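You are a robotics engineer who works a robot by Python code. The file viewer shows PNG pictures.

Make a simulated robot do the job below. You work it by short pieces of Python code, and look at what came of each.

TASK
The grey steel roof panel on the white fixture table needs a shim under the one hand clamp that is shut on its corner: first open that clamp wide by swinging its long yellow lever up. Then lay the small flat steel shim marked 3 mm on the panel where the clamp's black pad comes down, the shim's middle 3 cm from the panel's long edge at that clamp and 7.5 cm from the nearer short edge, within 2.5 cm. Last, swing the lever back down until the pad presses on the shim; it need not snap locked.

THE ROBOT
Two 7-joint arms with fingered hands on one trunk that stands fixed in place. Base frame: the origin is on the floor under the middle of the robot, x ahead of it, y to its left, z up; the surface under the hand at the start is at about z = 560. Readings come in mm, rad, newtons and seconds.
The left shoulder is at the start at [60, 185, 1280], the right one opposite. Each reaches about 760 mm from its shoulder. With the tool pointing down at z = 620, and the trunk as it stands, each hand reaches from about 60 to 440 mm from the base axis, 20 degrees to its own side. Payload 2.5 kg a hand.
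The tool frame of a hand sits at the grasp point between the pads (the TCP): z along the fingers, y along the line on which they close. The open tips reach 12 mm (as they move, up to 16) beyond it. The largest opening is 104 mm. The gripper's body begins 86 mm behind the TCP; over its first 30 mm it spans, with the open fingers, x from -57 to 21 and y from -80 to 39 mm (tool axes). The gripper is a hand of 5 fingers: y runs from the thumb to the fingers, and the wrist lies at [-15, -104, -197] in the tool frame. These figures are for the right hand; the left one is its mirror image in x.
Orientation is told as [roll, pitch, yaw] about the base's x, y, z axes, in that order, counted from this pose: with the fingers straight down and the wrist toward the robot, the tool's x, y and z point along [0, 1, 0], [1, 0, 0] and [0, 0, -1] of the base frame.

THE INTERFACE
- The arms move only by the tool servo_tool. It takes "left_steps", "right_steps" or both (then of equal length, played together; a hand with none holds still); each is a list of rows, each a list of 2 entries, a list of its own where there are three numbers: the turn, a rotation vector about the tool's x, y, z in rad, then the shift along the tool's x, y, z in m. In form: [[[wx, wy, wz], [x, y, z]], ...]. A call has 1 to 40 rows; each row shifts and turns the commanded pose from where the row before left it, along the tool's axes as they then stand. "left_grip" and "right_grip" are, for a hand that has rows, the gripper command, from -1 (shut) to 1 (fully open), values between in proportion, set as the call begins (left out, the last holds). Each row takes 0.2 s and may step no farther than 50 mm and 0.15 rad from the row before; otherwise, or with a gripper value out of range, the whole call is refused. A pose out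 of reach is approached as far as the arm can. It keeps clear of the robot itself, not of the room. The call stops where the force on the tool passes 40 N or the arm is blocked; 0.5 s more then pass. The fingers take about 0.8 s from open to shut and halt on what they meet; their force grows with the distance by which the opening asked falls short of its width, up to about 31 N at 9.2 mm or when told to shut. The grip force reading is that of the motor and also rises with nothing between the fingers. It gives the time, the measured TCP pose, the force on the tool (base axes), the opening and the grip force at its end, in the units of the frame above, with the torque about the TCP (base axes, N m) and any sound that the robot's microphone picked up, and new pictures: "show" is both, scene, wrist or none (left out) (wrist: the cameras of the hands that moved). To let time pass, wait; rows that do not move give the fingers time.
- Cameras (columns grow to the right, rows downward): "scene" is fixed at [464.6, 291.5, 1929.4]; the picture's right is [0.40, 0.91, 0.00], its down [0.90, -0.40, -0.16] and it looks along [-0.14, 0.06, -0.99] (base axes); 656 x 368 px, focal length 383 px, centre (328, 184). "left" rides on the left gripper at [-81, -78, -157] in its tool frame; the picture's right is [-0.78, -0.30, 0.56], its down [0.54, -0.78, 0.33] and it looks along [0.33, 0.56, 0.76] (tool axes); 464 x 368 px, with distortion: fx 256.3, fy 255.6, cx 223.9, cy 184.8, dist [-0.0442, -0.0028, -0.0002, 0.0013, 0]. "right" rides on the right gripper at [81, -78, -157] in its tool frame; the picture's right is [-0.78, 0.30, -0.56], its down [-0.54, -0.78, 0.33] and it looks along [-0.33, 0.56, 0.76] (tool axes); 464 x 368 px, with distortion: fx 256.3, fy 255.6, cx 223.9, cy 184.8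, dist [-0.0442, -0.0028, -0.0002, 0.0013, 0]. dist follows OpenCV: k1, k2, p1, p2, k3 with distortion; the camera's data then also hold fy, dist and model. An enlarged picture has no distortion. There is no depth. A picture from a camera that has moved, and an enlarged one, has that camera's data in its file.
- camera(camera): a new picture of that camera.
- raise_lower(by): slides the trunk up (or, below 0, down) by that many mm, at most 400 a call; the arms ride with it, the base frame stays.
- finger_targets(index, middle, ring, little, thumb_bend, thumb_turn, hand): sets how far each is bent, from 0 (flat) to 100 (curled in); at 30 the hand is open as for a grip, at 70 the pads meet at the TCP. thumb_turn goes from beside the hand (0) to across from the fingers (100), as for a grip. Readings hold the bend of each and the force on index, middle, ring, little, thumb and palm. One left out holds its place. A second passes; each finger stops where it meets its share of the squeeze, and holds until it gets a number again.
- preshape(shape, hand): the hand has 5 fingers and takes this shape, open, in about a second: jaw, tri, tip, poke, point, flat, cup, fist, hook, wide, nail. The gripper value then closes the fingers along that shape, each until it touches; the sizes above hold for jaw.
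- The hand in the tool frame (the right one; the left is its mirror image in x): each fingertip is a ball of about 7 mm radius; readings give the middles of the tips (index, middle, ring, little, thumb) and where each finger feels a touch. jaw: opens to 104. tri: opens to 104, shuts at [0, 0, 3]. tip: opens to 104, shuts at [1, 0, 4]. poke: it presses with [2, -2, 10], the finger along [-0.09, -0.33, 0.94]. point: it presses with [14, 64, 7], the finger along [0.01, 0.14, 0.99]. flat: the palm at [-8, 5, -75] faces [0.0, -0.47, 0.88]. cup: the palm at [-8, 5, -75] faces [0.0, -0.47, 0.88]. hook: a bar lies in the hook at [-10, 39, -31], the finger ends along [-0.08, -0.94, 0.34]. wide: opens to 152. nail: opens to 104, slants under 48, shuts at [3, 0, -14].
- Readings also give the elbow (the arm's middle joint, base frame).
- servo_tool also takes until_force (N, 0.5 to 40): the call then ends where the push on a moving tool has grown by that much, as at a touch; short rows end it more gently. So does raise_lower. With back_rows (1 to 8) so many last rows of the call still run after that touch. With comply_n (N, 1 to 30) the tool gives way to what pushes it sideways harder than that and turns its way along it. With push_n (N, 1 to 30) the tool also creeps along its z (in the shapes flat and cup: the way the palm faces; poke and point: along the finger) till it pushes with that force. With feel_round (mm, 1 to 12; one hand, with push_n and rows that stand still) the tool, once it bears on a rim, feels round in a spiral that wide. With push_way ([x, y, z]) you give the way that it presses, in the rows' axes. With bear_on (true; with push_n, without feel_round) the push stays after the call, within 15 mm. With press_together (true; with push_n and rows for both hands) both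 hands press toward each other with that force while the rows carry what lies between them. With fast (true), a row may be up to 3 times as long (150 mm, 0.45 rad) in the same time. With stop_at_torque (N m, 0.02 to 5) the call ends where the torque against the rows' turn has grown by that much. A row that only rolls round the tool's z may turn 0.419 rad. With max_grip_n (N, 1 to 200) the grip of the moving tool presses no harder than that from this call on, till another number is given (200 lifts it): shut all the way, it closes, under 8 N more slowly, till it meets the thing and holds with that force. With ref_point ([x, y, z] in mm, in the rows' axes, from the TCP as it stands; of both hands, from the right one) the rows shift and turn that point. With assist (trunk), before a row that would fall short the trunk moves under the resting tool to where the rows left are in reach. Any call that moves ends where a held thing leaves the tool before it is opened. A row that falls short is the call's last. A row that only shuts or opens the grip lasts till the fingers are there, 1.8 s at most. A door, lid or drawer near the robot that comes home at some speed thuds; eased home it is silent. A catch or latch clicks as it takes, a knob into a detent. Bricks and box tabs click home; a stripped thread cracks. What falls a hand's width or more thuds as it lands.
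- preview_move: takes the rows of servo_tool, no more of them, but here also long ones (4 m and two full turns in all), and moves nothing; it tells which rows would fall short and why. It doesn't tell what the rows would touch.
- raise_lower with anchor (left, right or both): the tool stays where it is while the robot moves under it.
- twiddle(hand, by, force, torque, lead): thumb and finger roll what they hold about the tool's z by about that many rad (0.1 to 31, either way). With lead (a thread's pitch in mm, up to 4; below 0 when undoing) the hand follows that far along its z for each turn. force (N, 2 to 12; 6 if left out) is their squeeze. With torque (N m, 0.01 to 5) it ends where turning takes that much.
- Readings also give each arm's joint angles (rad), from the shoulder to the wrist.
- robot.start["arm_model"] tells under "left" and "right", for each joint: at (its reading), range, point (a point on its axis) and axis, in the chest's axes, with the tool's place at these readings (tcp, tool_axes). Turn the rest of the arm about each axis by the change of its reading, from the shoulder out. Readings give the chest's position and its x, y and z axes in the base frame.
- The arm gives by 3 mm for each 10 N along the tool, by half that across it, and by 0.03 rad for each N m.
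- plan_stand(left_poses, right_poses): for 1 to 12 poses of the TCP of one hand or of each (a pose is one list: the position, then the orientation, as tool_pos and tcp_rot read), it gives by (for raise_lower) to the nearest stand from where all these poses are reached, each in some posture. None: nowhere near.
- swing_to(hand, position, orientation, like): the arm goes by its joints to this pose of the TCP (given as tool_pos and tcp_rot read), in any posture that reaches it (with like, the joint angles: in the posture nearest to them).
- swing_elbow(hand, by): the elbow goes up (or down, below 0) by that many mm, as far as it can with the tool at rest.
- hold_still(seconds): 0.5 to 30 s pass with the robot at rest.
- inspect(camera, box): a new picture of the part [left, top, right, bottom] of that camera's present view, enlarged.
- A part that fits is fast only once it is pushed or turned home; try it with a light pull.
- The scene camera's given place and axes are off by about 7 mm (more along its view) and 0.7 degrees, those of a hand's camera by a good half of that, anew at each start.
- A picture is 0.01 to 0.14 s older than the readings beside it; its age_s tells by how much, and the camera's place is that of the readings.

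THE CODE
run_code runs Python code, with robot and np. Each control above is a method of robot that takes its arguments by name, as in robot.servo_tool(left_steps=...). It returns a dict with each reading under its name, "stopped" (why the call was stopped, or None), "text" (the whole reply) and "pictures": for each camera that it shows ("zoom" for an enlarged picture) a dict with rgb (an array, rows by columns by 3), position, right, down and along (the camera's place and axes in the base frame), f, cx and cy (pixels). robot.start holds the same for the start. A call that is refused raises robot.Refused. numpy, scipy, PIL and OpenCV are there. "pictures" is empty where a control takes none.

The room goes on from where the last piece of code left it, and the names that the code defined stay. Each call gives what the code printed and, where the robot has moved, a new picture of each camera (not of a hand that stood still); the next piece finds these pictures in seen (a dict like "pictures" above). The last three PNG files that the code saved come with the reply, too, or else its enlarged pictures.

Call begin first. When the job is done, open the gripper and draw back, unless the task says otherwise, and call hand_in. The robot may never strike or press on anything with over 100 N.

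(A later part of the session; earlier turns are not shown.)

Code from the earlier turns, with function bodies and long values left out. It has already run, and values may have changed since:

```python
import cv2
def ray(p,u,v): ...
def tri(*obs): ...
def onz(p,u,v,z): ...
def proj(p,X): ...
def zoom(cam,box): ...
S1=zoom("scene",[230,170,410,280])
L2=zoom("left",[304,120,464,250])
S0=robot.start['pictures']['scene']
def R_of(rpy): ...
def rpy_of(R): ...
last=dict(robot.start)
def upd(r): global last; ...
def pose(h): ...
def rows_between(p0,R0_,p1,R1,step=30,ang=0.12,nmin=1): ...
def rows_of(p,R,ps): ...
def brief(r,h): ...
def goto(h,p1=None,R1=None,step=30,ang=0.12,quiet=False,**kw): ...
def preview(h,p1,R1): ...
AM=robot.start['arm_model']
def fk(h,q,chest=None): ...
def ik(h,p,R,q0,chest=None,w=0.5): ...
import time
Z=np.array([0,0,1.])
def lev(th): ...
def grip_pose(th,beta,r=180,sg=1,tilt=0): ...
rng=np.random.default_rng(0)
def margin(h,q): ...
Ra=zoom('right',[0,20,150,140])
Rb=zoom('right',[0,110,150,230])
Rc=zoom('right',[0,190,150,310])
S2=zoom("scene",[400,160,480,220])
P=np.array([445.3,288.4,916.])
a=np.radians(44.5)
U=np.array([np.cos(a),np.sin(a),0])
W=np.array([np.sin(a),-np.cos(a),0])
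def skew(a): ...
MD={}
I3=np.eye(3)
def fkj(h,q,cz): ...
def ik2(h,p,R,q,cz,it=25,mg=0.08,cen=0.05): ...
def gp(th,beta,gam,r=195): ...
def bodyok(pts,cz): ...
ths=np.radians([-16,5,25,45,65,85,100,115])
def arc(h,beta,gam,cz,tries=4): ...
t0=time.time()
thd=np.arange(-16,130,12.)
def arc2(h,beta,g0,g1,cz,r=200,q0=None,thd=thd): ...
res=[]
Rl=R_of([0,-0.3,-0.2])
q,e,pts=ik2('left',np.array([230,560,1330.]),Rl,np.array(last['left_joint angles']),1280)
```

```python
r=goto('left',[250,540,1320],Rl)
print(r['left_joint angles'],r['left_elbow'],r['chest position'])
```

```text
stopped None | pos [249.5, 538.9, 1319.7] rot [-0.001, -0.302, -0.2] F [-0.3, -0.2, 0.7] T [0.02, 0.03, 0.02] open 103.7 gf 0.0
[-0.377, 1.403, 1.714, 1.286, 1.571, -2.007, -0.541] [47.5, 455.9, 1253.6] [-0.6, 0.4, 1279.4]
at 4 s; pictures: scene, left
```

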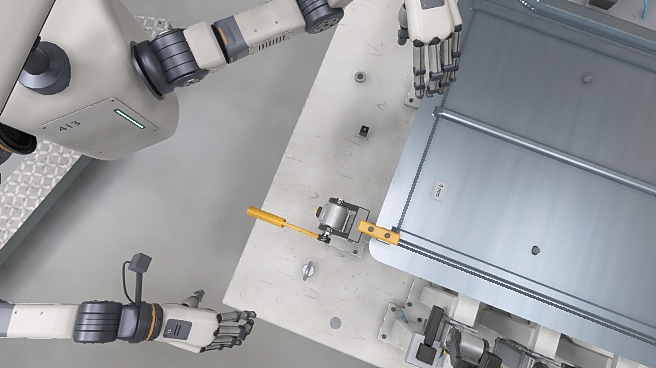

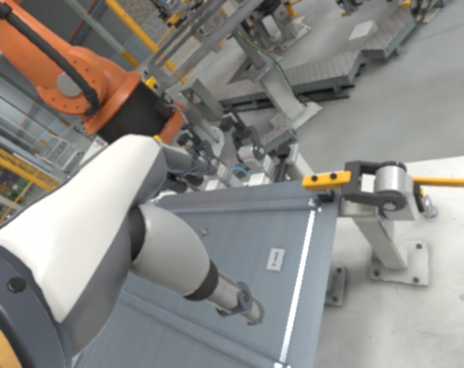

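```python
Lv1=seen['left']; La=zoom('left',[290,140,440,260])
r=upd(robot.raise_lower(by=-200));brief(r,'right');brief(r,'left');print(r['chest position'])
def gpath(t,beta=75,g0=-22,g1=40,r=195,depth=18):
    g=g0+(g1-g0)*np.clip((t+16)/116,0,1)
    p,R=gp(np.radians(t),np.radians(beta),np.radians(g),r)
    return p+R[:,2]*depth,R
p,R=pose('right')
pg,Rg=gpath(-16)
ps=rows_between(p,R,pg-Rg[:,2]*110,Rg,100,0.4)+[(pg,Rg)]+[gpath(t) for t in np.arange(-8,121,8.)]
print(len(ps),pg,rpy_of(Rg))
print(robot.preview_move(right_steps=rows_of(p,R,ps))['text'])
```

```text
stopped None | pos [489.5, 60.1, 930.4] rot [0.212, -0.216, 0.778] F [0.0, 0.0, -0.4] T [0.03, -0.02, -0.01] open 104.0 gf 0.1
stopped None | pos [250.3, 539.2, 1120.4] rot [0.001, -0.303, -0.198] F [-0.1, 0.5, -0.1] T [0.01, 0.03, -0.01] open 103.7 gf 0.1
[0.2, 0.3, 1080.4]
23 [304.78  172.913 857.274] [-0.915 -1.1    2.946]
right hand would fall short: row 1, 2, 3, 4, 5, 6, 21, 22, 23 (row 1: joint 7 at its end (1 is at the shoulder); short by 7.0 mm and 0.087 rad; no clear posture reaches the last pose from here; with assist the robot looks for a place from which the rows are in reach)
right fingertips at the last pose, as now bent (base frame): [[566.0, 378.0, 1055.0], [562.0, 369.0, 1041.0], [557.0, 356.0, 1030.0], [555.0, 331.0, 1030.0], [457.0, 373.0, 1096.0]]
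at 7 s; pictures: scene, right, left, 023_zoom.png
```

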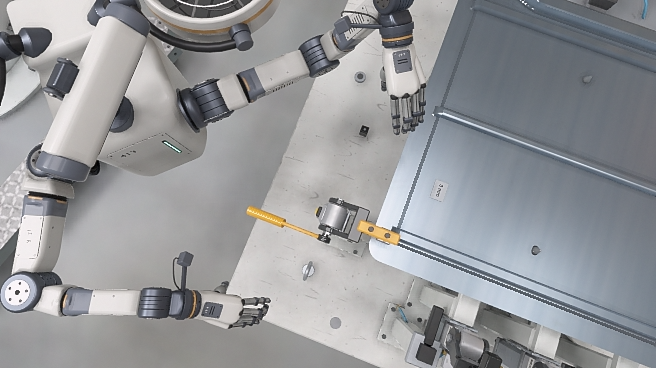

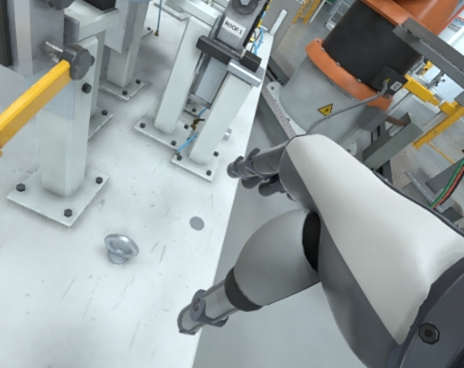

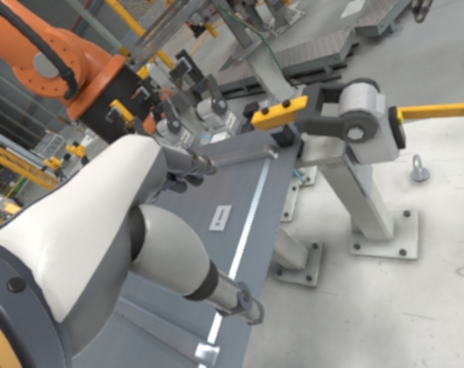

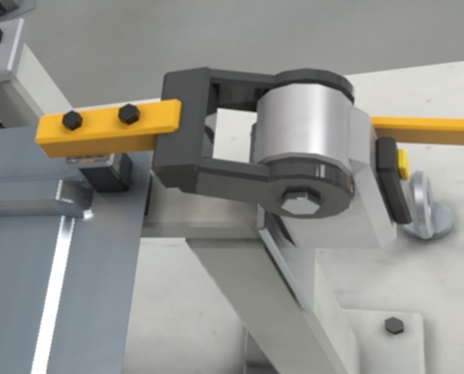

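```python
Lv2=seen['left'];Rv2=seen['right']
Lb=zoom('left',[240,80,340,160])
Lc=zoom('left',[190,180,270,244])
Rd=zoom('right',[0,10,150,160])
def uw(X): X=np.array(X,float);return np.array([(X-P)@U,(X-P)@W,X[2]])
def xyz(u,w,z): return np.array([*(P+U*u+W*w)[:2],z])
pg,Rg=gpath(-16)
qn=np.array(last['right_joint angles'])
for back,dz in ((110,0),(170,30),(200,30)):
    pp=pg-Rg[:,2]*back+Z*dz+U*20
    q,e,pts=ik2('right',pp,Rg,np.array([0.9,0.2,-1.4,1.2,-0.2,1.3,0.8]),1080);print(back,pp,q,e)
    for s in np.linspace(0,1,7):
        p_,R_,pts,_=fkj('right',qn+(q-qn)*s,1080);print('   ',p_,uw(p_))
```

```text
110 [360.75   89.793 887.687] [ 1.009  0.213 -1.371  0.856 -0.157  1.652  0.891] 0.09760113947791789
    [489.752  60.679 930.071] [-127.906  193.579  930.071]
    [461.813  77.566 902.914] [-135.998  161.952  902.914]
    [445.389  94.326 888.655] [-135.964  138.486  888.655]
    [432.884 104.652 874.241] [-137.646  122.356  874.241]
    [412.249 108.172 862.318] [-149.897  105.382  862.318]
    [383.7   104.715 865.154] [-172.683   87.838  865.154]
    [360.704  89.795 887.712] [-199.542   82.361  887.712]
170 [383.498  36.809 934.276] [ 1.092  0.347 -1.327  0.921 -0.103  1.715  1.003] 0.1003593963152055
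    [489.752  60.679 930.071] [-127.906  193.579  930.071]
    [464.65   70.775 911.   ] [-138.734  168.783  911.   ]
    [452.44   80.288 904.68 ] [-140.775  153.441  904.68 ]
    [444.282  82.516 897.81 ] [-145.032  146.133  897.81 ]
    [427.528  77.394 893.687] [-160.572  138.044  893.687]
    [402.823  64.163 904.689] [-187.467  130.165  904.689]
    [383.449  36.821 934.298] [-220.449  136.087  934.298]
200 [394.872  10.317 942.571] [ 1.118  0.371 -1.317  0.86  -0.087  1.797  1.03 ] 0.13340872909313378
    [489.752  60.679 930.071] [-127.906  193.579  930.071]
    [468.536  66.107 911.69 ] [-139.234  174.837  911.69 ]
    [459.164  71.508 906.061] [-142.133  164.415  906.061]
    [452.744  69.752 900.414] [-147.943  161.169  900.414]
    [437.107  60.67  898.474] [-165.462  156.686  898.474]
    [413.58   43.066 911.968] [-194.581  152.752  911.968]
    [394.804  10.336 942.599] [-230.914  162.936  942.599]
at 7 s; pictures: 027_zoom.png, 028_zoom.png, 029_zoom.png
```

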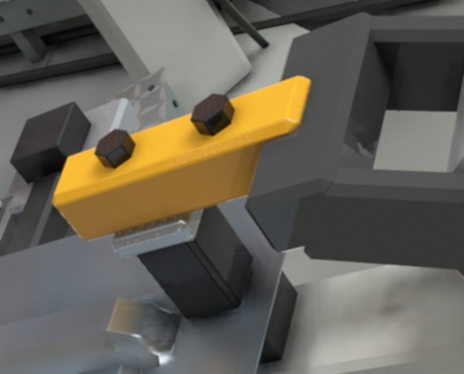

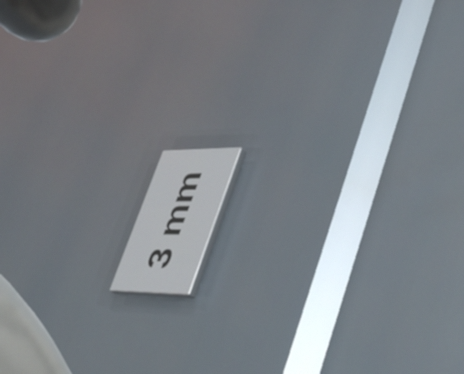

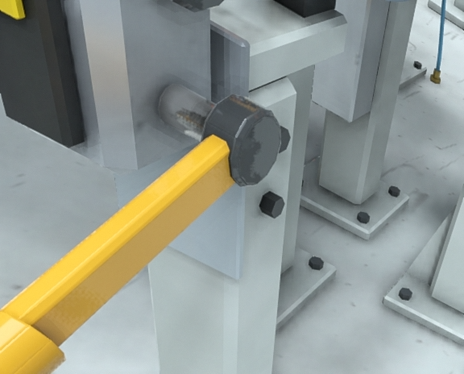

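```python
pp=pg-Rg[:,2]*170+Z*30+U*20
r=upd(robot.swing_to(hand='right',position=pp.tolist(),orientation=rpy_of(Rg).tolist(),like=[1.092,0.347,-1.327,0.921,-0.103,1.715,1.003]))
brief(r,'right');print(r['right_joint angles'],r['chest position'])
for s,l,r_ in (((303,119),(191,294),(83,62)),((382,148),(110,290),(123,51)),((344,259),(163,151),(192,90)),((264,229),(241,148),(158,103))):
    X,e=tri((S2,*s),(Lc,*l),(Ra,*r_));print('shim',X,e,uw(X))
X,e=tri((S1,499,197),(Lb,211,109),(Ra,246,165),(La,128,112));print(X,e,uw(X))
X,e=tri((S1,553,219),(Lb,113,145),(Ra,291,141),(La,71,119));print(X,e,uw(X))
X,e=tri((Rb,239,219),(Rd,258,150),(S1,338,242));print('hub face',X,e,uw(X))
```

```text
Traceback (most recent call last):
  File "code15", line 3, in <module>
    r=upd(robot.swing_to(hand='right',position=pp.tolist(),orientation=rpy_of(Rg).tolist(),like=[1.092,0.347,-1.327,0.921,-0.103,1.715,1.003]))
          ~~~~~~~~~~~~~~^^^^^^^^^^^^^^^^^^^^^^^^^^^^^^^^^^^^^^^^^^^^^^^^^^^^^^^^^^^^^^^^^^^^^^^^^^^^^^^^^^^^^^^^^^^^^^^^^^^^^^^^^^^^^^^^^^^^^^
Refused: it found no way there; nothing moved
at 7 s; pictures: scene
```

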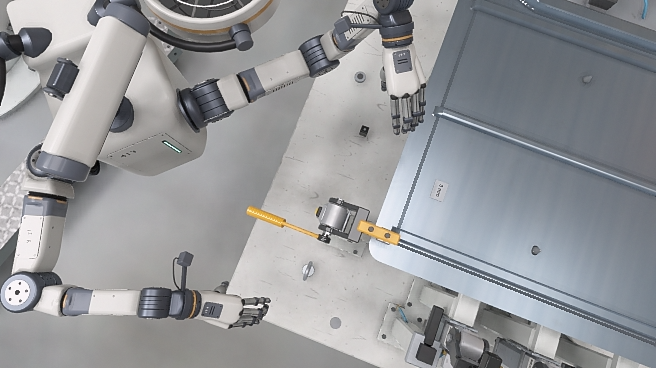

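```python
def camgap(h,q,cz):
    p_,R_,pts,_=fkj(h,q,cz);c=p_+R_@np.array([81 if h=='right' else -81,-78,-157.])
    a_,b_=pts[3],pts[5];s=np.clip((c-a_)@(b_-a_)/((b_-a_)@(b_-a_)),0,1);return np.linalg.norm(c-a_-s*(b_-a_))
qn=np.array(last['right_joint angles']);qt=np.array([1.092,0.347,-1.327,0.921,-0.103,1.715,1.003])
ps=[]
for s in np.linspace(0,1,25)[1:]:
    p_,R_,pts,_=fkj('right',qn+(qt-qn)*s,1080);ps.append((p_,R_));print(round(camgap('right',qn+(qt-qn)*s,1080)),end=' ')
p,R=pose('right')
print(robot.preview_move(right_steps=rows_of(p,R,ps))['text'])
for s,l,r_ in (((303,119),(191,294),(83,62)),((382,148),(110,290),(123,51)),((344,259),(163,151),(192,90)),((264,229),(241,148),(158,103))):
    X,e=tri((S2,*s),(Lc,*l),(Ra,*r_));print('shim',X,e,uw(X))
X,e=tri((S1,499,197),(Lb,211,109),(Ra,246,165),(La,128,112));print(X,e,uw(X))
X,e=tri((S1,553,219),(Lb,113,145),(Ra,291,141),(La,71,119));print(X,e,uw(X))
X,e=tri((Rb,239,219),(Rd,258,150),(S1,338,242));print('hub face',X,e,uw(X))
```

```text
107 107 107 107 107 107 107 107 107 107 107 107 107 107 107 107 107 107 106 102 95 86 75 62 every row is in reach
right fingertips at the last pose, as now bent (base frame): [[352.0, 42.0, 983.0], [365.0, 51.0, 989.0], [381.0, 55.0, 996.0], [401.0, 45.0, 1005.0], [409.0, 33.0, 881.0]]
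shim [423.149 612.362 961.089] [0.8, 2.0, 2.6] [ 211.268 -246.592  961.089]
shim [447.793 637.118 961.047] [0.5, 2.3, 2.6] [ 246.198 -246.976  961.047]
shim [482.681 602.241 960.857] [1.0, 2.8, 3.2] [ 246.636 -197.647  960.857]
shim [458.358 577.723 960.894] [0.9, 2.7, 2.7] [ 212.103 -197.208  960.894]
[ 471.312  399.602 1037.024] [1.7, 1.7, 4.5, 4.6] [  96.495  -61.083 1037.024]
[ 499.699  427.921 1036.766] [2.1, 1.7, 4.4, 4.4] [ 136.591  -61.385 1036.766]
hub face [448.343 283.574 913.456] [1.4, 2.7, 4.2] [ -1.212   5.575 913.456]
at 7 s; pictures: scene
```

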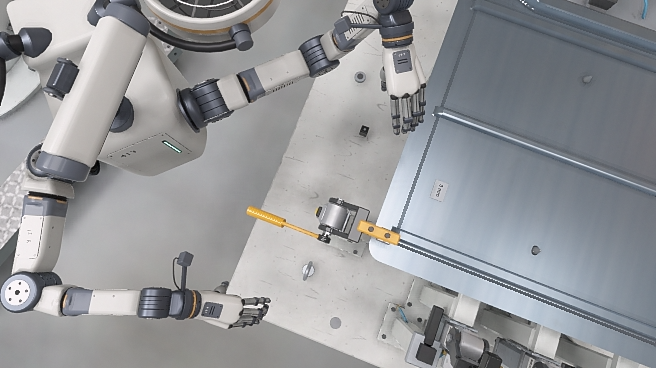

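```python
for beta in (55,65,75):
  for g0 in (-35,-25,-15):
    q=np.array([0.9,0.2,-1.4,1.2,-0.2,1.3,0.8]);out=[]
    pg,Rg=gpath(-16,beta,g0)
    for k,(p_,R_) in enumerate([(pg-Rg[:,2]*100,Rg),(pg,Rg)]+[gpath(t,beta,g0) for t in (0,20,40,60,80,92,100,108)]):
        q,e,pts=ik2('right',p_,R_,q,1080);out.append(f"{camgap('right',q,1080):.0f}/{margin('right',q):.2f}{'!' if e>3 else ''}")
    print(beta,g0,' '.join(out))
```

```text
55 -35 105/0.84 106/0.73 105/0.81 107/0.69 107/0.59 107/0.65 107/0.45 107/0.24 107/0.08! 107/0.08!
55 -25 101/0.79 105/0.65 104/0.77 107/0.69 107/0.55 107/0.61 107/0.40 107/0.20 107/0.08! 107/0.08!
55 -15 96/0.59 101/0.56 102/0.72 107/0.68 107/0.51 107/0.55 107/0.31 107/0.14 107/0.08! 107/0.08!
65 -35 98/0.87 102/0.68 98/0.74 103/0.79 107/0.73 107/0.68 107/0.49 107/0.31 107/0.14 107/0.08!
65 -25 92/0.66 99/0.60 96/0.70 104/0.78 107/0.68 107/0.66 107/0.44 107/0.27 107/0.12 107/0.08!
65 -15 85/0.44 93/0.49 93/0.65 104/0.76 107/0.64 107/0.60 107/0.37 107/0.22 107/0.09 107/0.08!
75 -35 86/0.72 95/0.61 86/0.65 94/0.70 107/0.71 107/0.65 107/0.48 107/0.33 107/0.19 107/0.08!
75 -25 79/0.50 89/0.51 83/0.61 94/0.69 107/0.71 107/0.63 107/0.44 107/0.29 107/0.17 107/0.08!
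75 -15 71/0.24 82/0.38 78/0.56 95/0.68 107/0.71 107/0.60 107/0.39 107/0.24 107/0.14 107/0.08!
at 7 s; pictures: none, as the robot has not moved
```

```python
BETA,G0=65,-28
pg,Rg=gpath(-16,BETA,G0)
pp=pg-Rg[:,2]*150+Z*10+U*15
qt,e,pts=ik2('right',pp,Rg,np.array([0.9,0.2,-1.4,1.2,-0.2,1.3,0.8]),1080);print(pp,qt,e,camgap('right',qt,1080))
ps=[]
for s in np.linspace(0,1,37)[1:]:
    p_,R_,pts,_=fkj('right',qn+(qt-qn)*s,1080);ps.append((p_,R_))
print(min(uw(x[0])[1] for x in ps), min(x[0][2] for x in ps))
try:
    r=upd(robot.swing_to(hand='right',position=pp.tolist(),orientation=rpy_of(Rg).tolist(),like=qt.tolist()))
    brief(r,'right');print(r['right_joint angles'],r['chest position'])
except robot.Refused as ex:
    print(ex)
    p,R=pose('right');print(robot.preview_move(right_steps=rows_of(p,R,ps))['text'])
```

```text
[347.05   43.754 910.863] [ 0.942  0.58  -1.301  1.371 -0.156  1.364  0.828] 0.02545195774947455 88.35242133079437
104.32821343190497 887.2543240093855
stopped None | pos [347.3, 44.5, 911.3] rot [-0.983, -1.013, 2.821] F [0.1, -0.6, -0.6] T [0.0, 0.01, 0.0] open 103.7 gf 0.1
[0.976, 0.586, -1.353, 1.372, -0.115, 1.358, 0.801] [0.7, -0.8, 1080.0]
at 12 s; pictures: scene, right
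```

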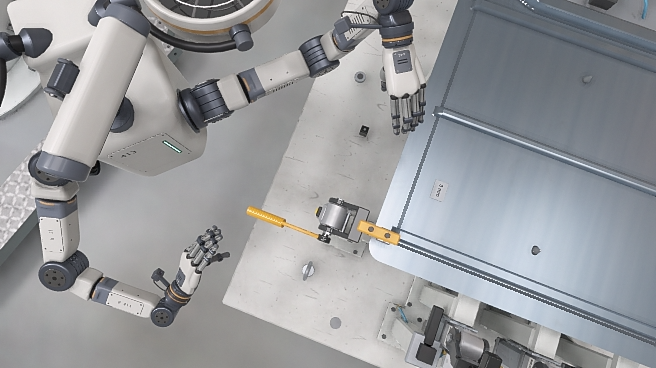

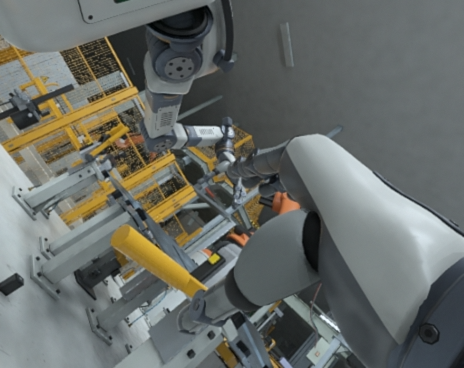

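```python
Rv3=seen['right']
Re=zoom('right',[100,210,230,314])
S3=zoom('scene',[235,195,335,251])
for rr in (120,195,232):
    X=P+lev(np.radians(-16))[0]*rr;print(rr,proj(Re,X),proj(S3,X))
```

```text
120 [301.214 235.58 ] [326.391 186.365]
195 [164.381 139.725] [175.346 126.333]
232 [78.282 79.41 ] [103.368  97.726]
at 12 s; pictures: 036_zoom.png, 037_zoom.png
```

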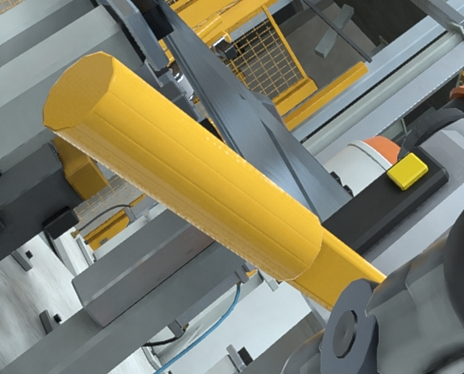

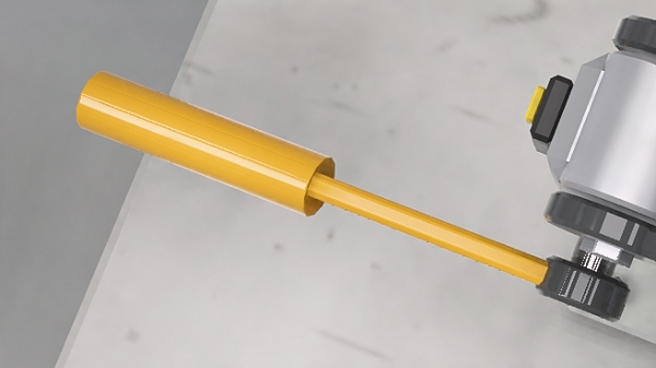

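```python
A,e=tri((Re,78,91),(S3,93,101));print('tip',A,e,uw(A))
B,e=tri((Re,294,247),(S3,319,186),(Rc,67,184),(L2,228,177));print('start',B,e,uw(B))
print('dia',62/S3['f']*np.linalg.norm(A-S3['position']))
d=uw(A)-uw(B);print(np.degrees(np.arctan2(d[2],-d[0])),np.linalg.norm(d))
print('elev from hub',np.degrees(np.arctan2(A[2]-913,-uw(A)[0])))
p,R=pose('right')
ps=[(pg,Rg)]+[gpath(t,BETA,G0) for t in np.arange(-8,121,8.)]
print(robot.preview_move(right_steps=rows_of(p,R,ps))['text'])
```

```text
tip [287.743 127.773 850.759] [2.2, 2.2] [-224.963    4.134  850.759]
start [363.492 206.865 879.51 ] [1.4, 3.2, 3.5, 5.6] [-115.498    0.815  879.51 ]
dia 27.300705133631986
-14.716610276656722 113.22593032819871
elev from hub -15.46532156986659
right hand would fall short: row 17, 18 (row 17: joint 2 at its end (1 is at the shoulder); short by 22.0 mm and 0.122 rad; no clear posture reaches the last pose from here; with assist the robot looks for a place from which the rows are in reach)
right fingertips at the last pose, as now bent (base frame): [[563.0, 376.0, 1053.0], [559.0, 364.0, 1040.0], [556.0, 349.0, 1032.0], [555.0, 325.0, 1036.0], [454.0, 370.0, 1094.0]]
at 12 s; pictures: scene
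```

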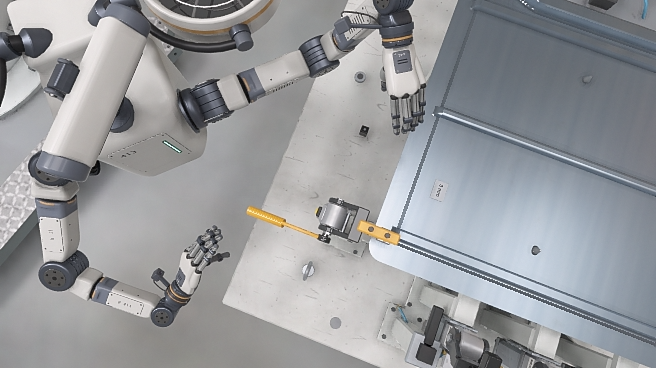

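```python
P=np.array([445.3,288.4,913.5])+W*2
DEP=24
def G(t,**k):
    a=dict(beta=BETA,g0=G0,depth=DEP);a.update(k);return gpath(t,**a)
pg,Rg=G(-15.3)
r=goto('right',pg-Rg[:,2]*85,Rg,step=20)
r=goto('right',pg,Rg,step=10,until_force=4)
print(r['right_finger forces'])
```

```text
stopped None | pos [323.7, 98.1, 878.0] rot [-0.97, -1.024, 2.82] F [1.0, -0.3, 0.0] T [-0.01, 0.01, -0.02] open 103.7 gf 0.0
stopped None | pos [310.5, 177.9, 856.4] rot [-0.973, -1.024, 2.813] F [0.3, 0.2, 0.3] T [0.0, 0.0, -0.03] open 103.7 gf 0.1
[0.1, 0.1, 0.1, 0.1, 0.1, 0.1]
at 17 s; pictures: scene, right
```

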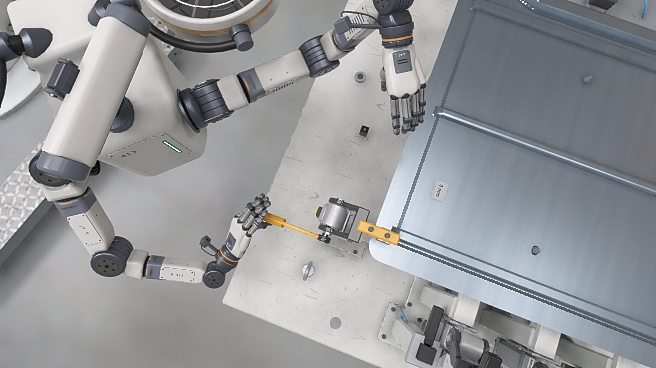

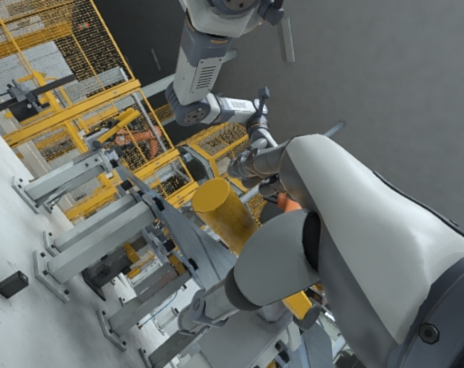

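```python
Z0=[[0,0,0],[0,0,0]]
r=upd(robot.servo_tool(right_steps=[Z0]*6,right_grip=-1,max_grip_n=15))
print(r['text'])
z=zoom('scene',[215,175,305,255])
```

```text
t: 21.9
left_tool_pos: [249.9, 539.3, 1119.9]
left_tcp_rot: [0.001, -0.303, -0.198]
left_wrist_force: [0.3, -1.1, -0.4]
left_mean force: [0.08, -0.1, -0.01]
left_torque: [0.01, 0.05, -0.01]
left_opening: 103.7
left_finger_force: 0.2
left_shape: jaw
left_bend: [30.0, 30.0, 30.0, 30.0, 30.0, 97.0]
left_finger forces: [0.0, 0.0, 0.0, 0.0, 0.0, 0.1]
left_fingertips: [[-6.6, 58.0, 3.3], [11.0, 59.0, 4.1], [28.2, 60.4, -0.1], [43.5, 56.9, -19.0], [0.2, -59.5, 1.5]]
left_joint angles: [-0.417, 1.405, 1.742, 1.286, 1.576, -2.0, -0.539]
left_elbow: [45.0, 456.1, 1055.8]
right_tool_pos: [307.9, 177.8, 857.3]
right_tcp_rot: [-0.987, -1.021, 2.826]
right_wrist_force: [-3.0, 2.3, 2.6]
right_mean force: [-0.91, 0.81, 1.26]
right_torque: [0.12, -0.19, -0.02]
right_opening: 4.8
right_finger_force: 14.9
right_shape: jaw
right_bend: [70.0, 70.0, 64.0, 69.0, 65.0, 100.0]
right_finger forces: [11.3, 3.6, 1.3, 6.4, 16.2, 0.0]
right_fingertips: [[7.1, 4.2, 4.4], [-10.5, 5.9, 3.6], [-28.1, 14.8, -0.4], [-43.0, 8.4, -11.4], [-0.2, -11.6, 1.9]]
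right_touch: [[6.8, 10.5, -17.3], [-13.0, 4.0, -0.5], [-27.7, 9.3, -0.6], [-42.0, 7.0, -9.2], [-0.5, -14.6, -11.7]]
right_joint angles: [0.862, 0.215, -1.415, 1.206, -0.204, 1.155, 0.677]
right_elbow: [266.2, -225.0, 910.0]
right joints allow a turn about the tool's z of: [2.793, -3.665]
trunk travel left (down, up): [-475.0, 465.0]
chest position: [0.3, -0.7, 1080.0]
chest axes: [[1.0, 0.0, 0.0005], [0.0, 1.0, -0.0001], [-0.0005, 0.0001, 1.0]]
at 22 s; pictures: scene, right, 044_zoom.png
```

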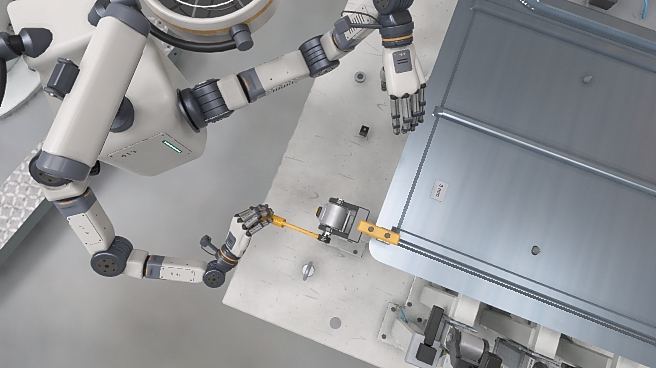

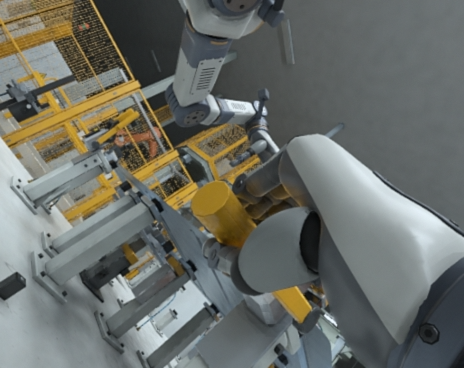

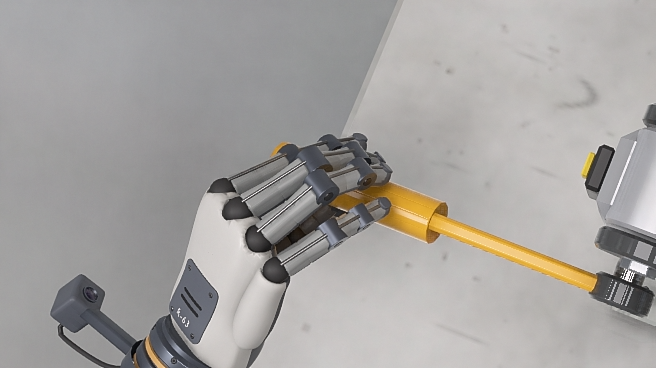

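```python
tcur=-15.3
def sound(r):
    return [l for l in r['text'].split('\n') if 'sound' in l.lower() or 'click' in l.lower() or 'thud' in l.lower()]
def swing(t1,dt=2.5,Gf=None,**kw):
    global tcur
    Gf=Gf or G
    n=max(1,int(np.ceil(abs(t1-tcur)/dt)))
    ps=[Gf(t) for t in np.linspace(tcur,t1,n+1)[1:]]
    r=upd(robot.servo_tool(right_steps=rows_of(*Gf(tcur),ps),**kw))
    tcur=t1
    p,R=pose('right');er,et=lev(np.radians(t1));F=np.array(r['right_wrist_force']);d=p-Gf(t1)[0]
    print(f"t={t1:.1f} stop={r['stopped']} F(t,r,w)=",np.array([F@et,F@er,F@W]).round(1),'dev',np.array([d@et,d@er,d@W]).round(1),'T',r['right_torque'],'open',r['right_opening'],r['right_finger forces'],sound(r))
    return r
for t in (-13,-10.5,-8,-5):
    r=swing(t,1.5)
    if r['stopped'] or np.linalg.norm(r['right_wrist_force'])>25:break
```

```text
t=-13.0 stop=None F(t,r,w)= [-5.  -1.9 -5.6] dev [-1.2  0.2 -0.2] T [0.15, -0.15, -0.02] open 4.8 [10.9, 3.1, 1.6, 4.0, 17.3, 0.0] []
t=-10.5 stop=None F(t,r,w)= [-5.9 -2.8 -3.4] dev [-1.2 -0.8 -0.4] T [0.07, -0.11, 0.04] open 5.0 [8.3, 2.6, 2.2, 2.7, 15.2, 0.1] []
t=-8.0 stop=None F(t,r,w)= [-6.1 -2.2 -4.6] dev [-1.6  0.1 -2.3] T [0.05, -0.07, -0.04] open 5.3 [10.7, 2.1, 2.0, 1.8, 16.3, 0.0] []
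t=-5.0 stop=None F(t,r,w)= [-5.9 -2.4 -3.1] dev [-1.6 -1.4 -1.4] T [0.05, -0.14, -0.03] open 5.2 [10.4, 1.8, 2.2, 1.9, 15.6, 0.0] []
at 25 s; pictures: scene, right
```

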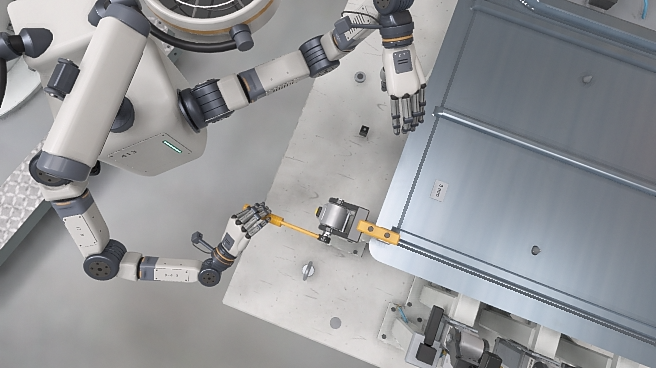

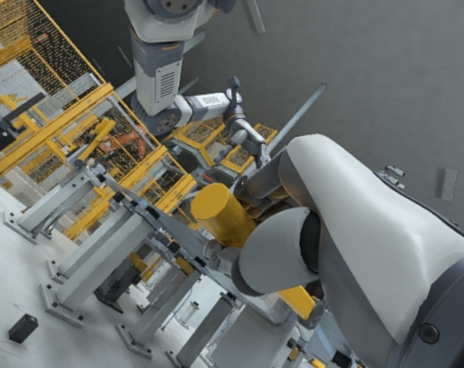

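```python
for t in (2,10,18,26,35):
    r=swing(t,2.5)
    if r['stopped'] or np.linalg.norm(r['right_wrist_force'])>20:break
print(r['right_joint angles'],r['chest position'])
z=zoom('left',[240,40,464,220])
z=zoom('scene',[240,170,420,290])
```

```text
t=2.0 stop=None F(t,r,w)= [-6.4 -1.4 -4.3] dev [-1.4 -0.8 -2.4] T [0.05, -0.16, 0.03] open 5.3 [9.8, 1.1, 2.6, 2.2, 15.4, 0.1] []
t=10.0 stop=None F(t,r,w)= [-6.2 -3.7 -5.3] dev [-3.1 -2.  -1.1] T [0.11, -0.18, 0.08] open 5.3 [7.4, 1.1, 2.8, 3.2, 14.6, 0.0] []
t=18.0 stop=None F(t,r,w)= [-7.  -5.3 -6.2] dev [-2.5 -1.  -1.2] T [0.08, -0.17, 0.09] open 5.2 [7.7, 0.6, 2.6, 2.5, 14.5, 0.0] []
t=26.0 stop=None F(t,r,w)= [-6.  -2.6 -5.2] dev [-1.8 -1.6 -1.9] T [0.11, -0.12, 0.12] open 5.3 [8.1, 2.0, 3.1, 2.4, 15.9, 0.1] []
t=35.0 stop=None F(t,r,w)= [-6.3 -2.8 -5.6] dev [-2.5 -2.2 -2.7] T [0.15, -0.17, 0.07] open 5.6 [6.4, 1.5, 2.4, 3.3, 15.2, 0.0] []
[1.047, 0.37, -1.374, 1.775, 0.262, 0.365, 1.482] [0.1, 0.2, 1080.5]
at 31 s; pictures: scene, right, 056_zoom.png, 057_zoom.png
```

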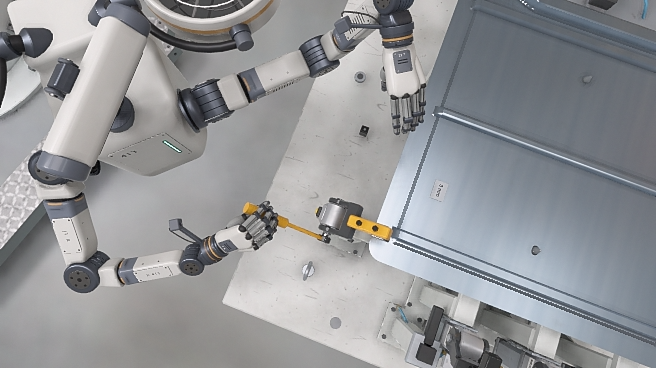

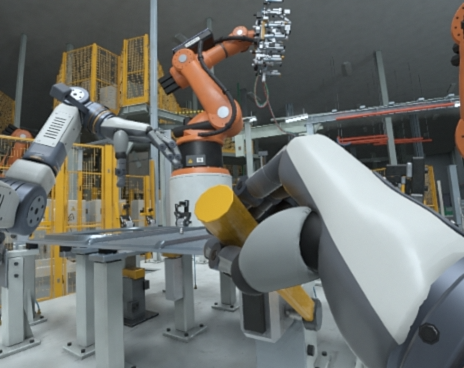

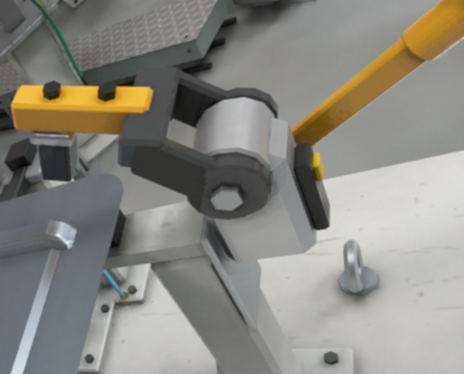

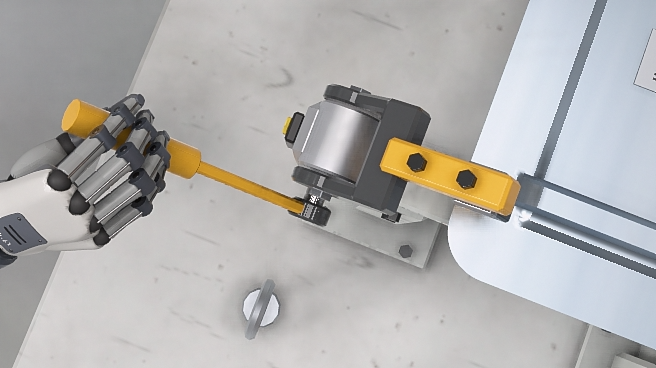

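```python
for t in (44,53,62,70):
    r=swing(t,2.5)
    if r['stopped'] or np.linalg.norm(r['right_wrist_force'])>18:break
print(r['right_joint angles'],r['chest position'])
z1=zoom('left',[240,0,464,180])
z2=zoom('scene',[240,170,420,290])
```

```text
t=44.0 stop=None F(t,r,w)= [-5.1 -2.9 -6.5] dev [-2.3 -2.  -1.8] T [0.16, -0.2, 0.05] open 5.6 [5.9, 1.3, 2.7, 3.3, 14.9, 0.0] []
t=53.0 stop=None F(t,r,w)= [-5.8 -3.4 -6.7] dev [-2.5 -0.6 -2.8] T [0.17, -0.23, 0.03] open 5.7 [6.4, 1.1, 2.7, 4.0, 16.2, 0.0] []
t=62.0 stop=None F(t,r,w)= [-3.5 -2.6 -5.1] dev [-1.6 -1.4 -3.7] T [0.19, -0.21, -0.02] open 5.7 [4.8, 0.4, 2.3, 4.0, 15.0, 0.1] []
t=70.0 stop=None F(t,r,w)= [-4.  -4.2 -7.2] dev [-2.2 -1.4 -2.9] T [0.17, -0.25, 0.0] open 5.4 [5.6, 0.5, 2.4, 4.1, 14.8, 0.1] []
[1.337, 0.148, -1.262, 1.738, 0.648, -0.435, 1.826] [-0.2, 0.3, 1080.5]
at 36 s; pictures: scene, right, 063_zoom.png, 064_zoom.png
```

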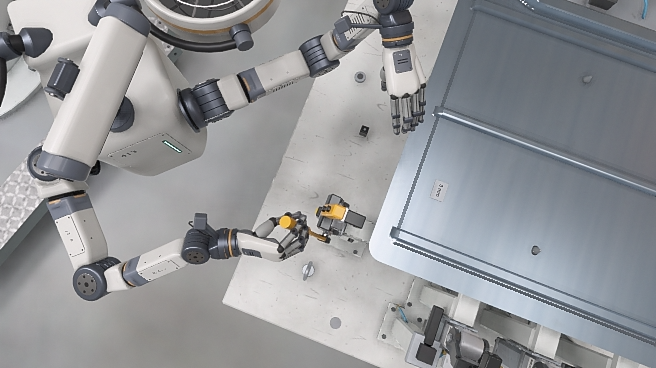

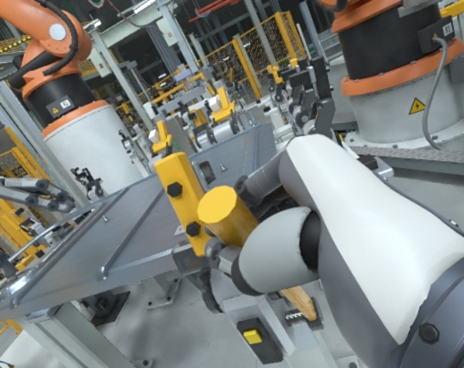

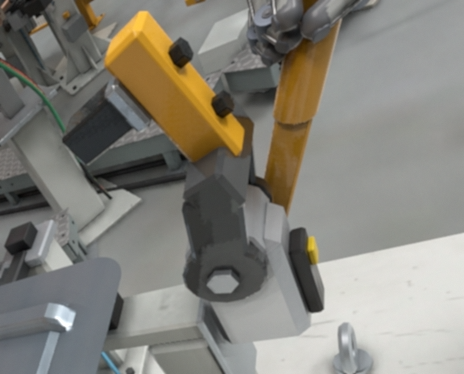

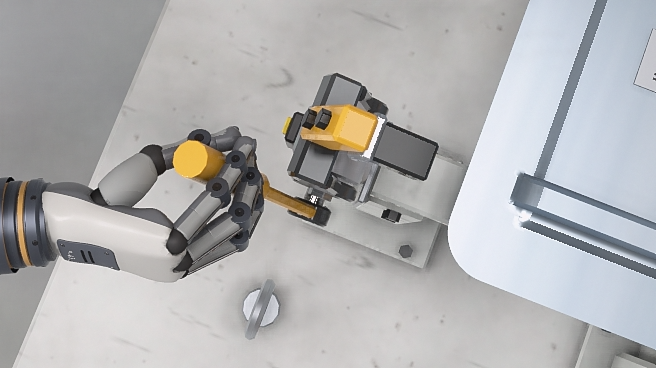

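```python
def tips(h):
    p,R=pose(h);return np.array([p+R@np.array(t) for t in last[h+'_fingertips']])
print(np.array([uw(x) for x in tips('right')]))
for t in (80,90,100):
    p,R=G(t);print(t,np.array([uw(p+R@np.array(x)) for x in last['right_fingertips']+[[0,-40,-40],[0,-55,-80]]]).round().tolist())
for uv in ((455,243),(421,230),(493,135),(459,122)):print(uw(onz(S1,*uv,1020)))
for uv in ((453,200),(465,168),(586,252),(596,218)):print(uw(onz(S1,*uv,1030)))
```

```text
[[ -54.02   -26.512 1093.228]
 [ -51.713  -19.279 1077.664]
 [ -41.188   -6.472 1068.23 ]
 [ -43.878    9.295 1056.64 ]
 [ -64.746  -28.548 1082.637]]
80 [[-18.0, -22.0, 1102.0], [-19.0, -15.0, 1086.0], [-12.0, -2.0, 1075.0], [-18.0, 13.0, 1064.0], [-30.0, -26.0, 1094.0], [-76.0, -6.0, 1105.0], [-109.0, 19.0, 1116.0]]
90 [[17.0, -20.0, 1102.0], [13.0, -14.0, 1087.0], [17.0, -0.0, 1074.0], [7.0, 14.0, 1064.0], [5.0, -25.0, 1096.0], [-41.0, -10.0, 1115.0], [-74.0, 11.0, 1132.0]]
100 [[52.0, -19.0, 1096.0], [44.0, -13.0, 1082.0], [44.0, 2.0, 1069.0], [31.0, 15.0, 1061.0], [39.0, -25.0, 1092.0], [-4.0, -15.0, 1119.0], [-36.0, 4.0, 1142.0]]
[  79.083  -22.264 1020.   ]
[  53.624  -21.883 1020.   ]
[  77.064 -103.207 1020.   ]
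[  51.261 -102.951 1020.   ]
[  66.483  -49.122 1030.   ]
[  66.33   -73.044 1030.   ]
[ 165.069  -49.686 1030.   ]
[ 163.537  -74.243 1030.   ]
at 36 s; pictures: none, as the robot has not moved
```

```python
for t in (75,80,85):
    r=swing(t,1.7,until_force=8)
    if r['stopped'] or np.linalg.norm(r['right_wrist_force'])>18:break
print(r['right_joint angles'],r['chest position'])
z1=zoom('left',[240,0,464,180])
z2=zoom('scene',[240,170,420,290])
```

```text
t=75.0 stop=None F(t,r,w)= [-3.7 -2.9 -6.6] dev [-1.6 -1.9 -2.9] T [0.13, -0.27, 0.0] open 5.4 [5.9, 1.0, 2.3, 4.0, 15.7, 0.0] []
t=80.0 stop=None F(t,r,w)= [-2.8 -3.8 -7. ] dev [-1.3 -0.1 -2.9] T [0.15, -0.27, -0.01] open 4.9 [4.8, 1.0, 2.3, 3.9, 14.9, 0.0] []
t=85.0 stop=stopped in row 3 (right hand): the force on the tool changed by as much as was asked; the commanded pose now lies on the row's line, as far along as the tool got F(t,r,w)= [-2.8 -1.4 -2.2] dev [-12.9   1.   -4.7] T [0.01, -0.38, -0.13] open 5.1 [3.0, 0.3, 1.9, 6.2, 14.5, 0.0] []
[1.484, 0.0, -1.251, 1.557, 0.796, -0.663, 1.89] [-0.8, -0.7, 1079.7]
at 40 s; pictures: scene, right, 069_zoom.png, 070_zoom.png
```

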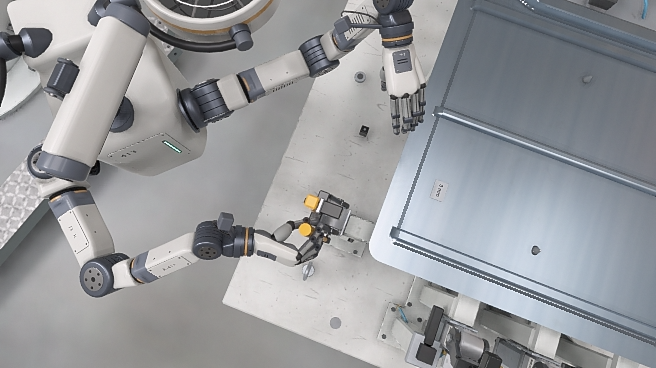

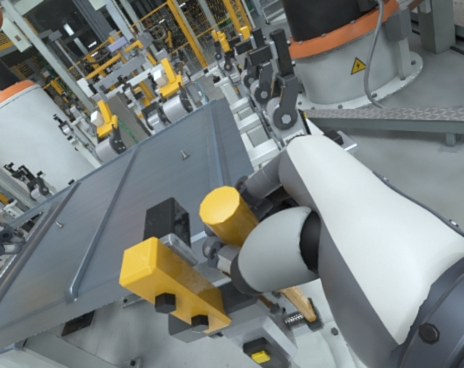

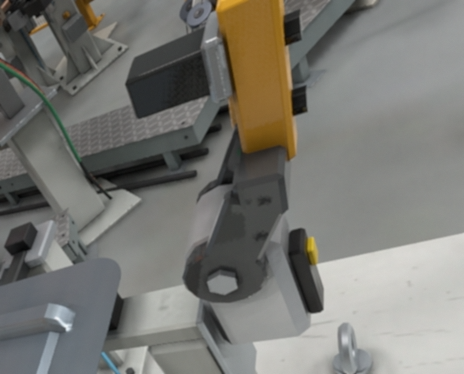

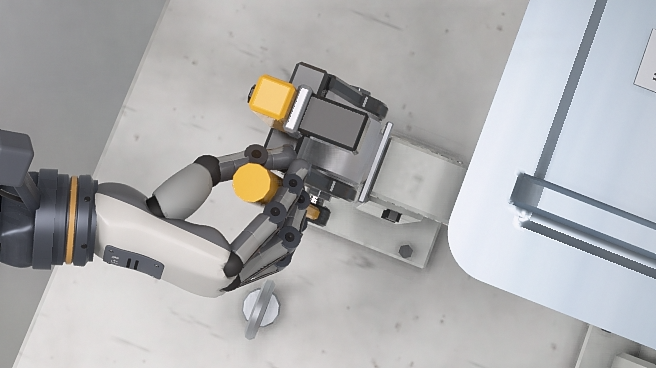

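```python
print(r['text'])
print(np.array([uw(x) for x in tips('right')]))
p,R=pose('right');print(np.array([uw(p+R@np.array(x)) for x in r['right_touch'] if x is not None and len(x)==3]))
z1=zoom('right',[170,190,290,330])
z2=zoom('scene',[285,185,345,255])
z3=zoom('left',[300,0,420,100])
```

```text
t: 39.6
left_tool_pos: [250.5, 539.9, 1119.3]
left_tcp_rot: [0.001, -0.303, -0.198]
left_wrist_force: [-0.4, -0.4, 0.1]
left_torque: [-0.02, 0.0, -0.02]
left_opening: 103.7
left_finger_force: 0.0
left_shape: jaw
left_bend: [30.0, 30.0, 30.0, 30.0, 30.0, 97.0]
left_finger forces: [0.0, 0.1, 0.1, 0.0, 0.1, 0.1]
left_fingertips: [[-6.6, 58.0, 3.3], [11.0, 59.0, 4.1], [28.2, 60.4, -0.1], [43.5, 56.9, -19.0], [0.2, -59.5, 1.5]]
left_joint angles: [-0.415, 1.405, 1.742, 1.286, 1.576, -2.0, -0.539]
left_elbow: [45.0, 456.1, 1055.8]
right_tool_pos: [417.7, 291.1, 1098.5]
right_tcp_rot: [1.196, -0.132, 0.258]
right_wrist_force: [-3.5, -0.3, -1.6]
right_torque: [0.01, -0.38, -0.13]
right_opening: 5.1
right_finger_force: 15.5
right_shape: jaw
right_bend: [71.0, 72.0, 67.0, 67.0, 65.0, 100.0]
right_finger forces: [3.0, 0.3, 1.9, 6.2, 14.5, 0.0]
right_fingertips: [[5.7, 2.7, 3.2], [-11.1, 2.0, 1.1], [-26.8, 13.0, -2.3], [-42.4, 11.8, -12.4], [1.2, -11.2, 2.5]]
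right_touch: [[5.6, 7.3, -22.3], -, [-29.7, 7.7, -4.0], [-43.1, 8.8, -10.8], [-0.7, -15.5, -20.7]]
right_joint angles: [1.484, 0.0, -1.251, 1.557, 0.796, -0.663, 1.89]
right_elbow: [331.0, -166.2, 1063.0]
right joints allow a turn about the tool's z of: [1.396, -1.745]
trunk travel left (down, up): [-474.0, 466.0]
chest position: [-0.8, -0.7, 1079.7]
chest axes: [[1.0, 0.0, 0.0005], [0.0, 1.0, 0.0], [-0.0005, 0.0, 1.0]]
stopped in row 3 (right hand): the force on the tool changed by as much as was asked; the commanded pose now lies on the row's line, as far along as the tool got
[[ -13.431  -26.612 1102.952]
 [ -16.352  -18.948 1088.124]
 [  -9.771   -4.931 1076.323]
 [ -17.058    8.308 1065.44 ]
 [ -26.088  -31.19  1097.226]]
[[ -22.308   -4.314 1112.719]
 [ -15.407   -5.104 1073.567]
 [ -18.888    5.844 1063.818]
 [ -41.606  -14.388 1103.326]]
at 40 s; pictures: 072_zoom.png, 073_zoom.png, 074_zoom.png
```

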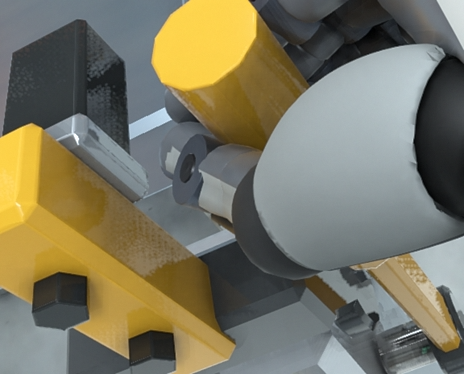

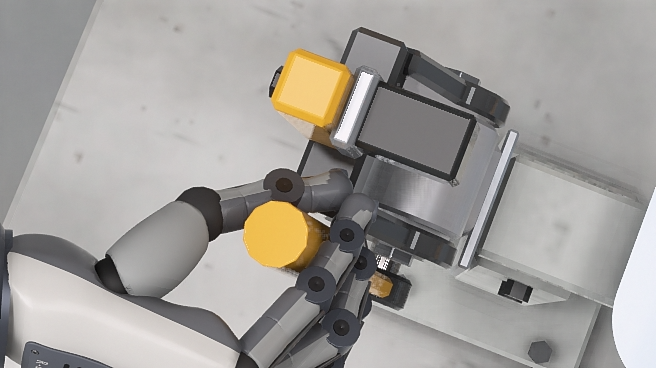

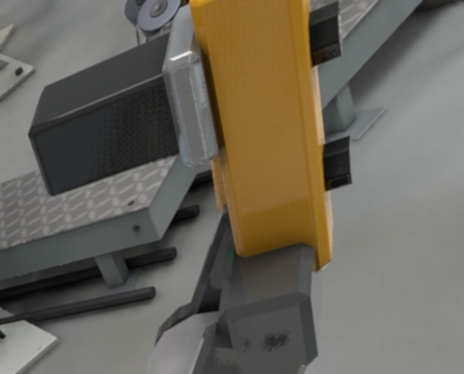

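```python
tcur=81.5
r=swing(83,0.75,until_force=5)
r=upd(robot.servo_tool(right_steps=[Z0]*5,right_grip=-0.62))
brief(r,'right');print(r['right_finger forces'],r['right_fingertips'])
r=upd(robot.hold_still(seconds=1.5));brief(r,'right');print(r['right_finger forces'])
print(np.array([uw(x) for x in tips('right')]))
z2=zoom('scene',[285,185,345,255])
```

```text
t=83.0 stop=stopped in row 2 (right hand): the force on the tool changed by as much as was asked; the commanded pose now lies on the row's line, as far along as the tool got F(t,r,w)= [-4.4  0.4 -1.5] dev [-5.9  0.9 -4.9] T [-0.06, -0.35, -0.15] open 5.0 [1.9, 0.2, 1.6, 7.5, 13.5, 0.0] []
stopped None | pos [420.3, 292.2, 1097.0] rot [1.192, -0.112, 0.257] F [0.9, -1.1, 0.2] T [0.03, 0.01, 0.01] open 19.3 gf 0.0
[0.1, 0.0, 0.0, 0.0, 0.0, 0.0] [[5.8, 15.7, 3.8], [-11.2, 16.9, 3.9], [-27.7, 18.3, -0.2], [-42.0, 19.7, -13.1], [0.1, -17.1, 3.3]]
stopped None | pos [420.3, 292.2, 1097.0] rot [1.192, -0.11, 0.257] F [0.3, 0.1, -0.3] T [-0.01, 0.0, -0.01] open 19.3 gf 0.1
[0.0, 0.0, 0.0, 0.1, 0.2, 0.0]
[[   0.816  -19.627 1102.683]
 [   0.284  -12.796 1087.079]
 [  -2.114   -2.749 1073.502]
 [  -8.672   13.4   1065.191]
 [ -28.272  -33.305 1094.002]]
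at 44 s; pictures: scene, right, 078_zoom.png
```

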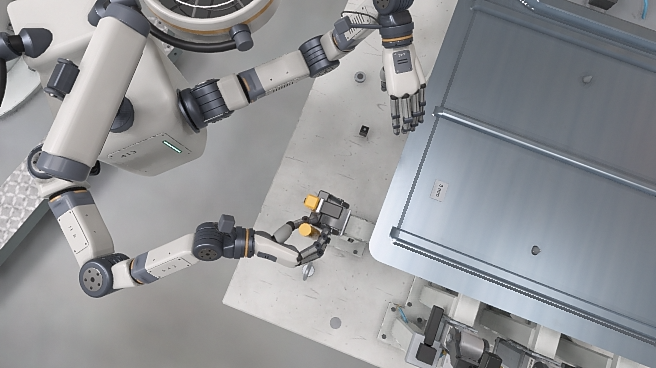

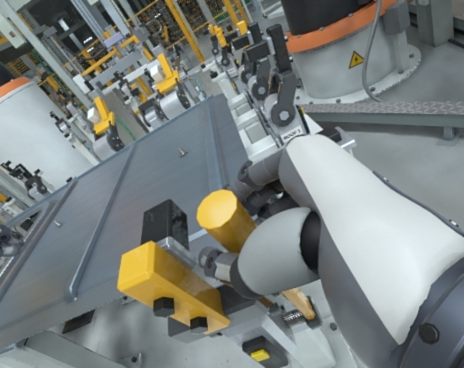

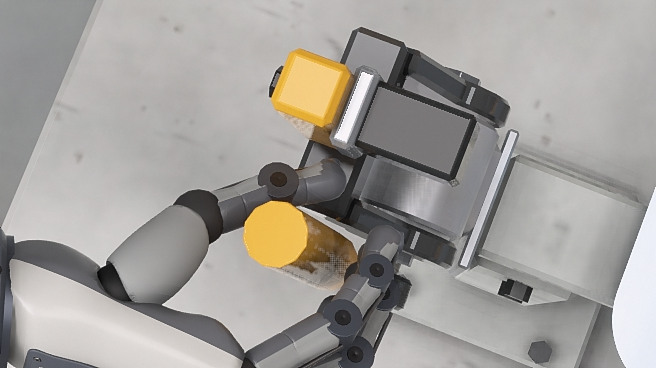

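```python
X,e=tri((z2,275,234),(seen['right'],218,208));print(X,e,uw(X),np.degrees(np.arctan2(X[2]-913.5,-uw(X)[0])))
TOPEN=np.degrees(np.arctan2(X[2]-913.5,-uw(X)[0]))
def GP(t,beta,gam,depth,r=195):
    p,R=gp(np.radians(t),np.radians(beta),np.radians(gam),r);return p+R[:,2]*depth,R
p,R=pose('right')
print('handle in tool',R.T@(P+lev(np.radians(TOPEN))[0]*195-p))
ps=[GP(TOPEN,65,g,22) for g in (22,14,8)]+[GP(TOPEN,65,8,d) for d in (0,-30,-60,-90)]
print(robot.preview_move(right_steps=rows_of(p,R,ps))['text'])
for p_,R_ in ps: print([uw(p_+R_@np.array(x)).round().tolist() for x in ([0,-17,3],[0,-30,3],[6,29,3])])
```

```text
[ 416.085  261.014 1137.114] [0.1, 0.1] [ -40.033   -2.944 1137.114] 79.85003969935197
handle in tool [ -2.286  -4.66  -30.12 ]
every row is in reach
right fingertips at the last pose, as now bent (base frame): [[474.0, 206.0, 1148.0], [482.0, 202.0, 1133.0], [490.0, 196.0, 1119.0], [503.0, 184.0, 1112.0], [450.0, 184.0, 1137.0]]
[[-40.0, -27.0, 1094.0], [-52.0, -32.0, 1092.0], [2.0, -12.0, 1107.0]]
[[-43.0, -26.0, 1093.0], [-56.0, -29.0, 1091.0], [0.0, -17.0, 1106.0]]
[[-46.0, -25.0, 1093.0], [-59.0, -27.0, 1090.0], [-2.0, -21.0, 1106.0]]
[[-50.0, -5.0, 1101.0], [-63.0, -7.0, 1099.0], [-6.0, -1.0, 1115.0]]
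[[-56.0, 22.0, 1113.0], [-69.0, 20.0, 1111.0], [-12.0, 26.0, 1127.0]]
[[-62.0, 49.0, 1125.0], [-75.0, 47.0, 1123.0], [-18.0, 53.0, 1138.0]]
[[-68.0, 76.0, 1137.0], [-81.0, 74.0, 1134.0], [-24.0, 80.0, 1150.0]]
at 44 s; pictures: scene
```

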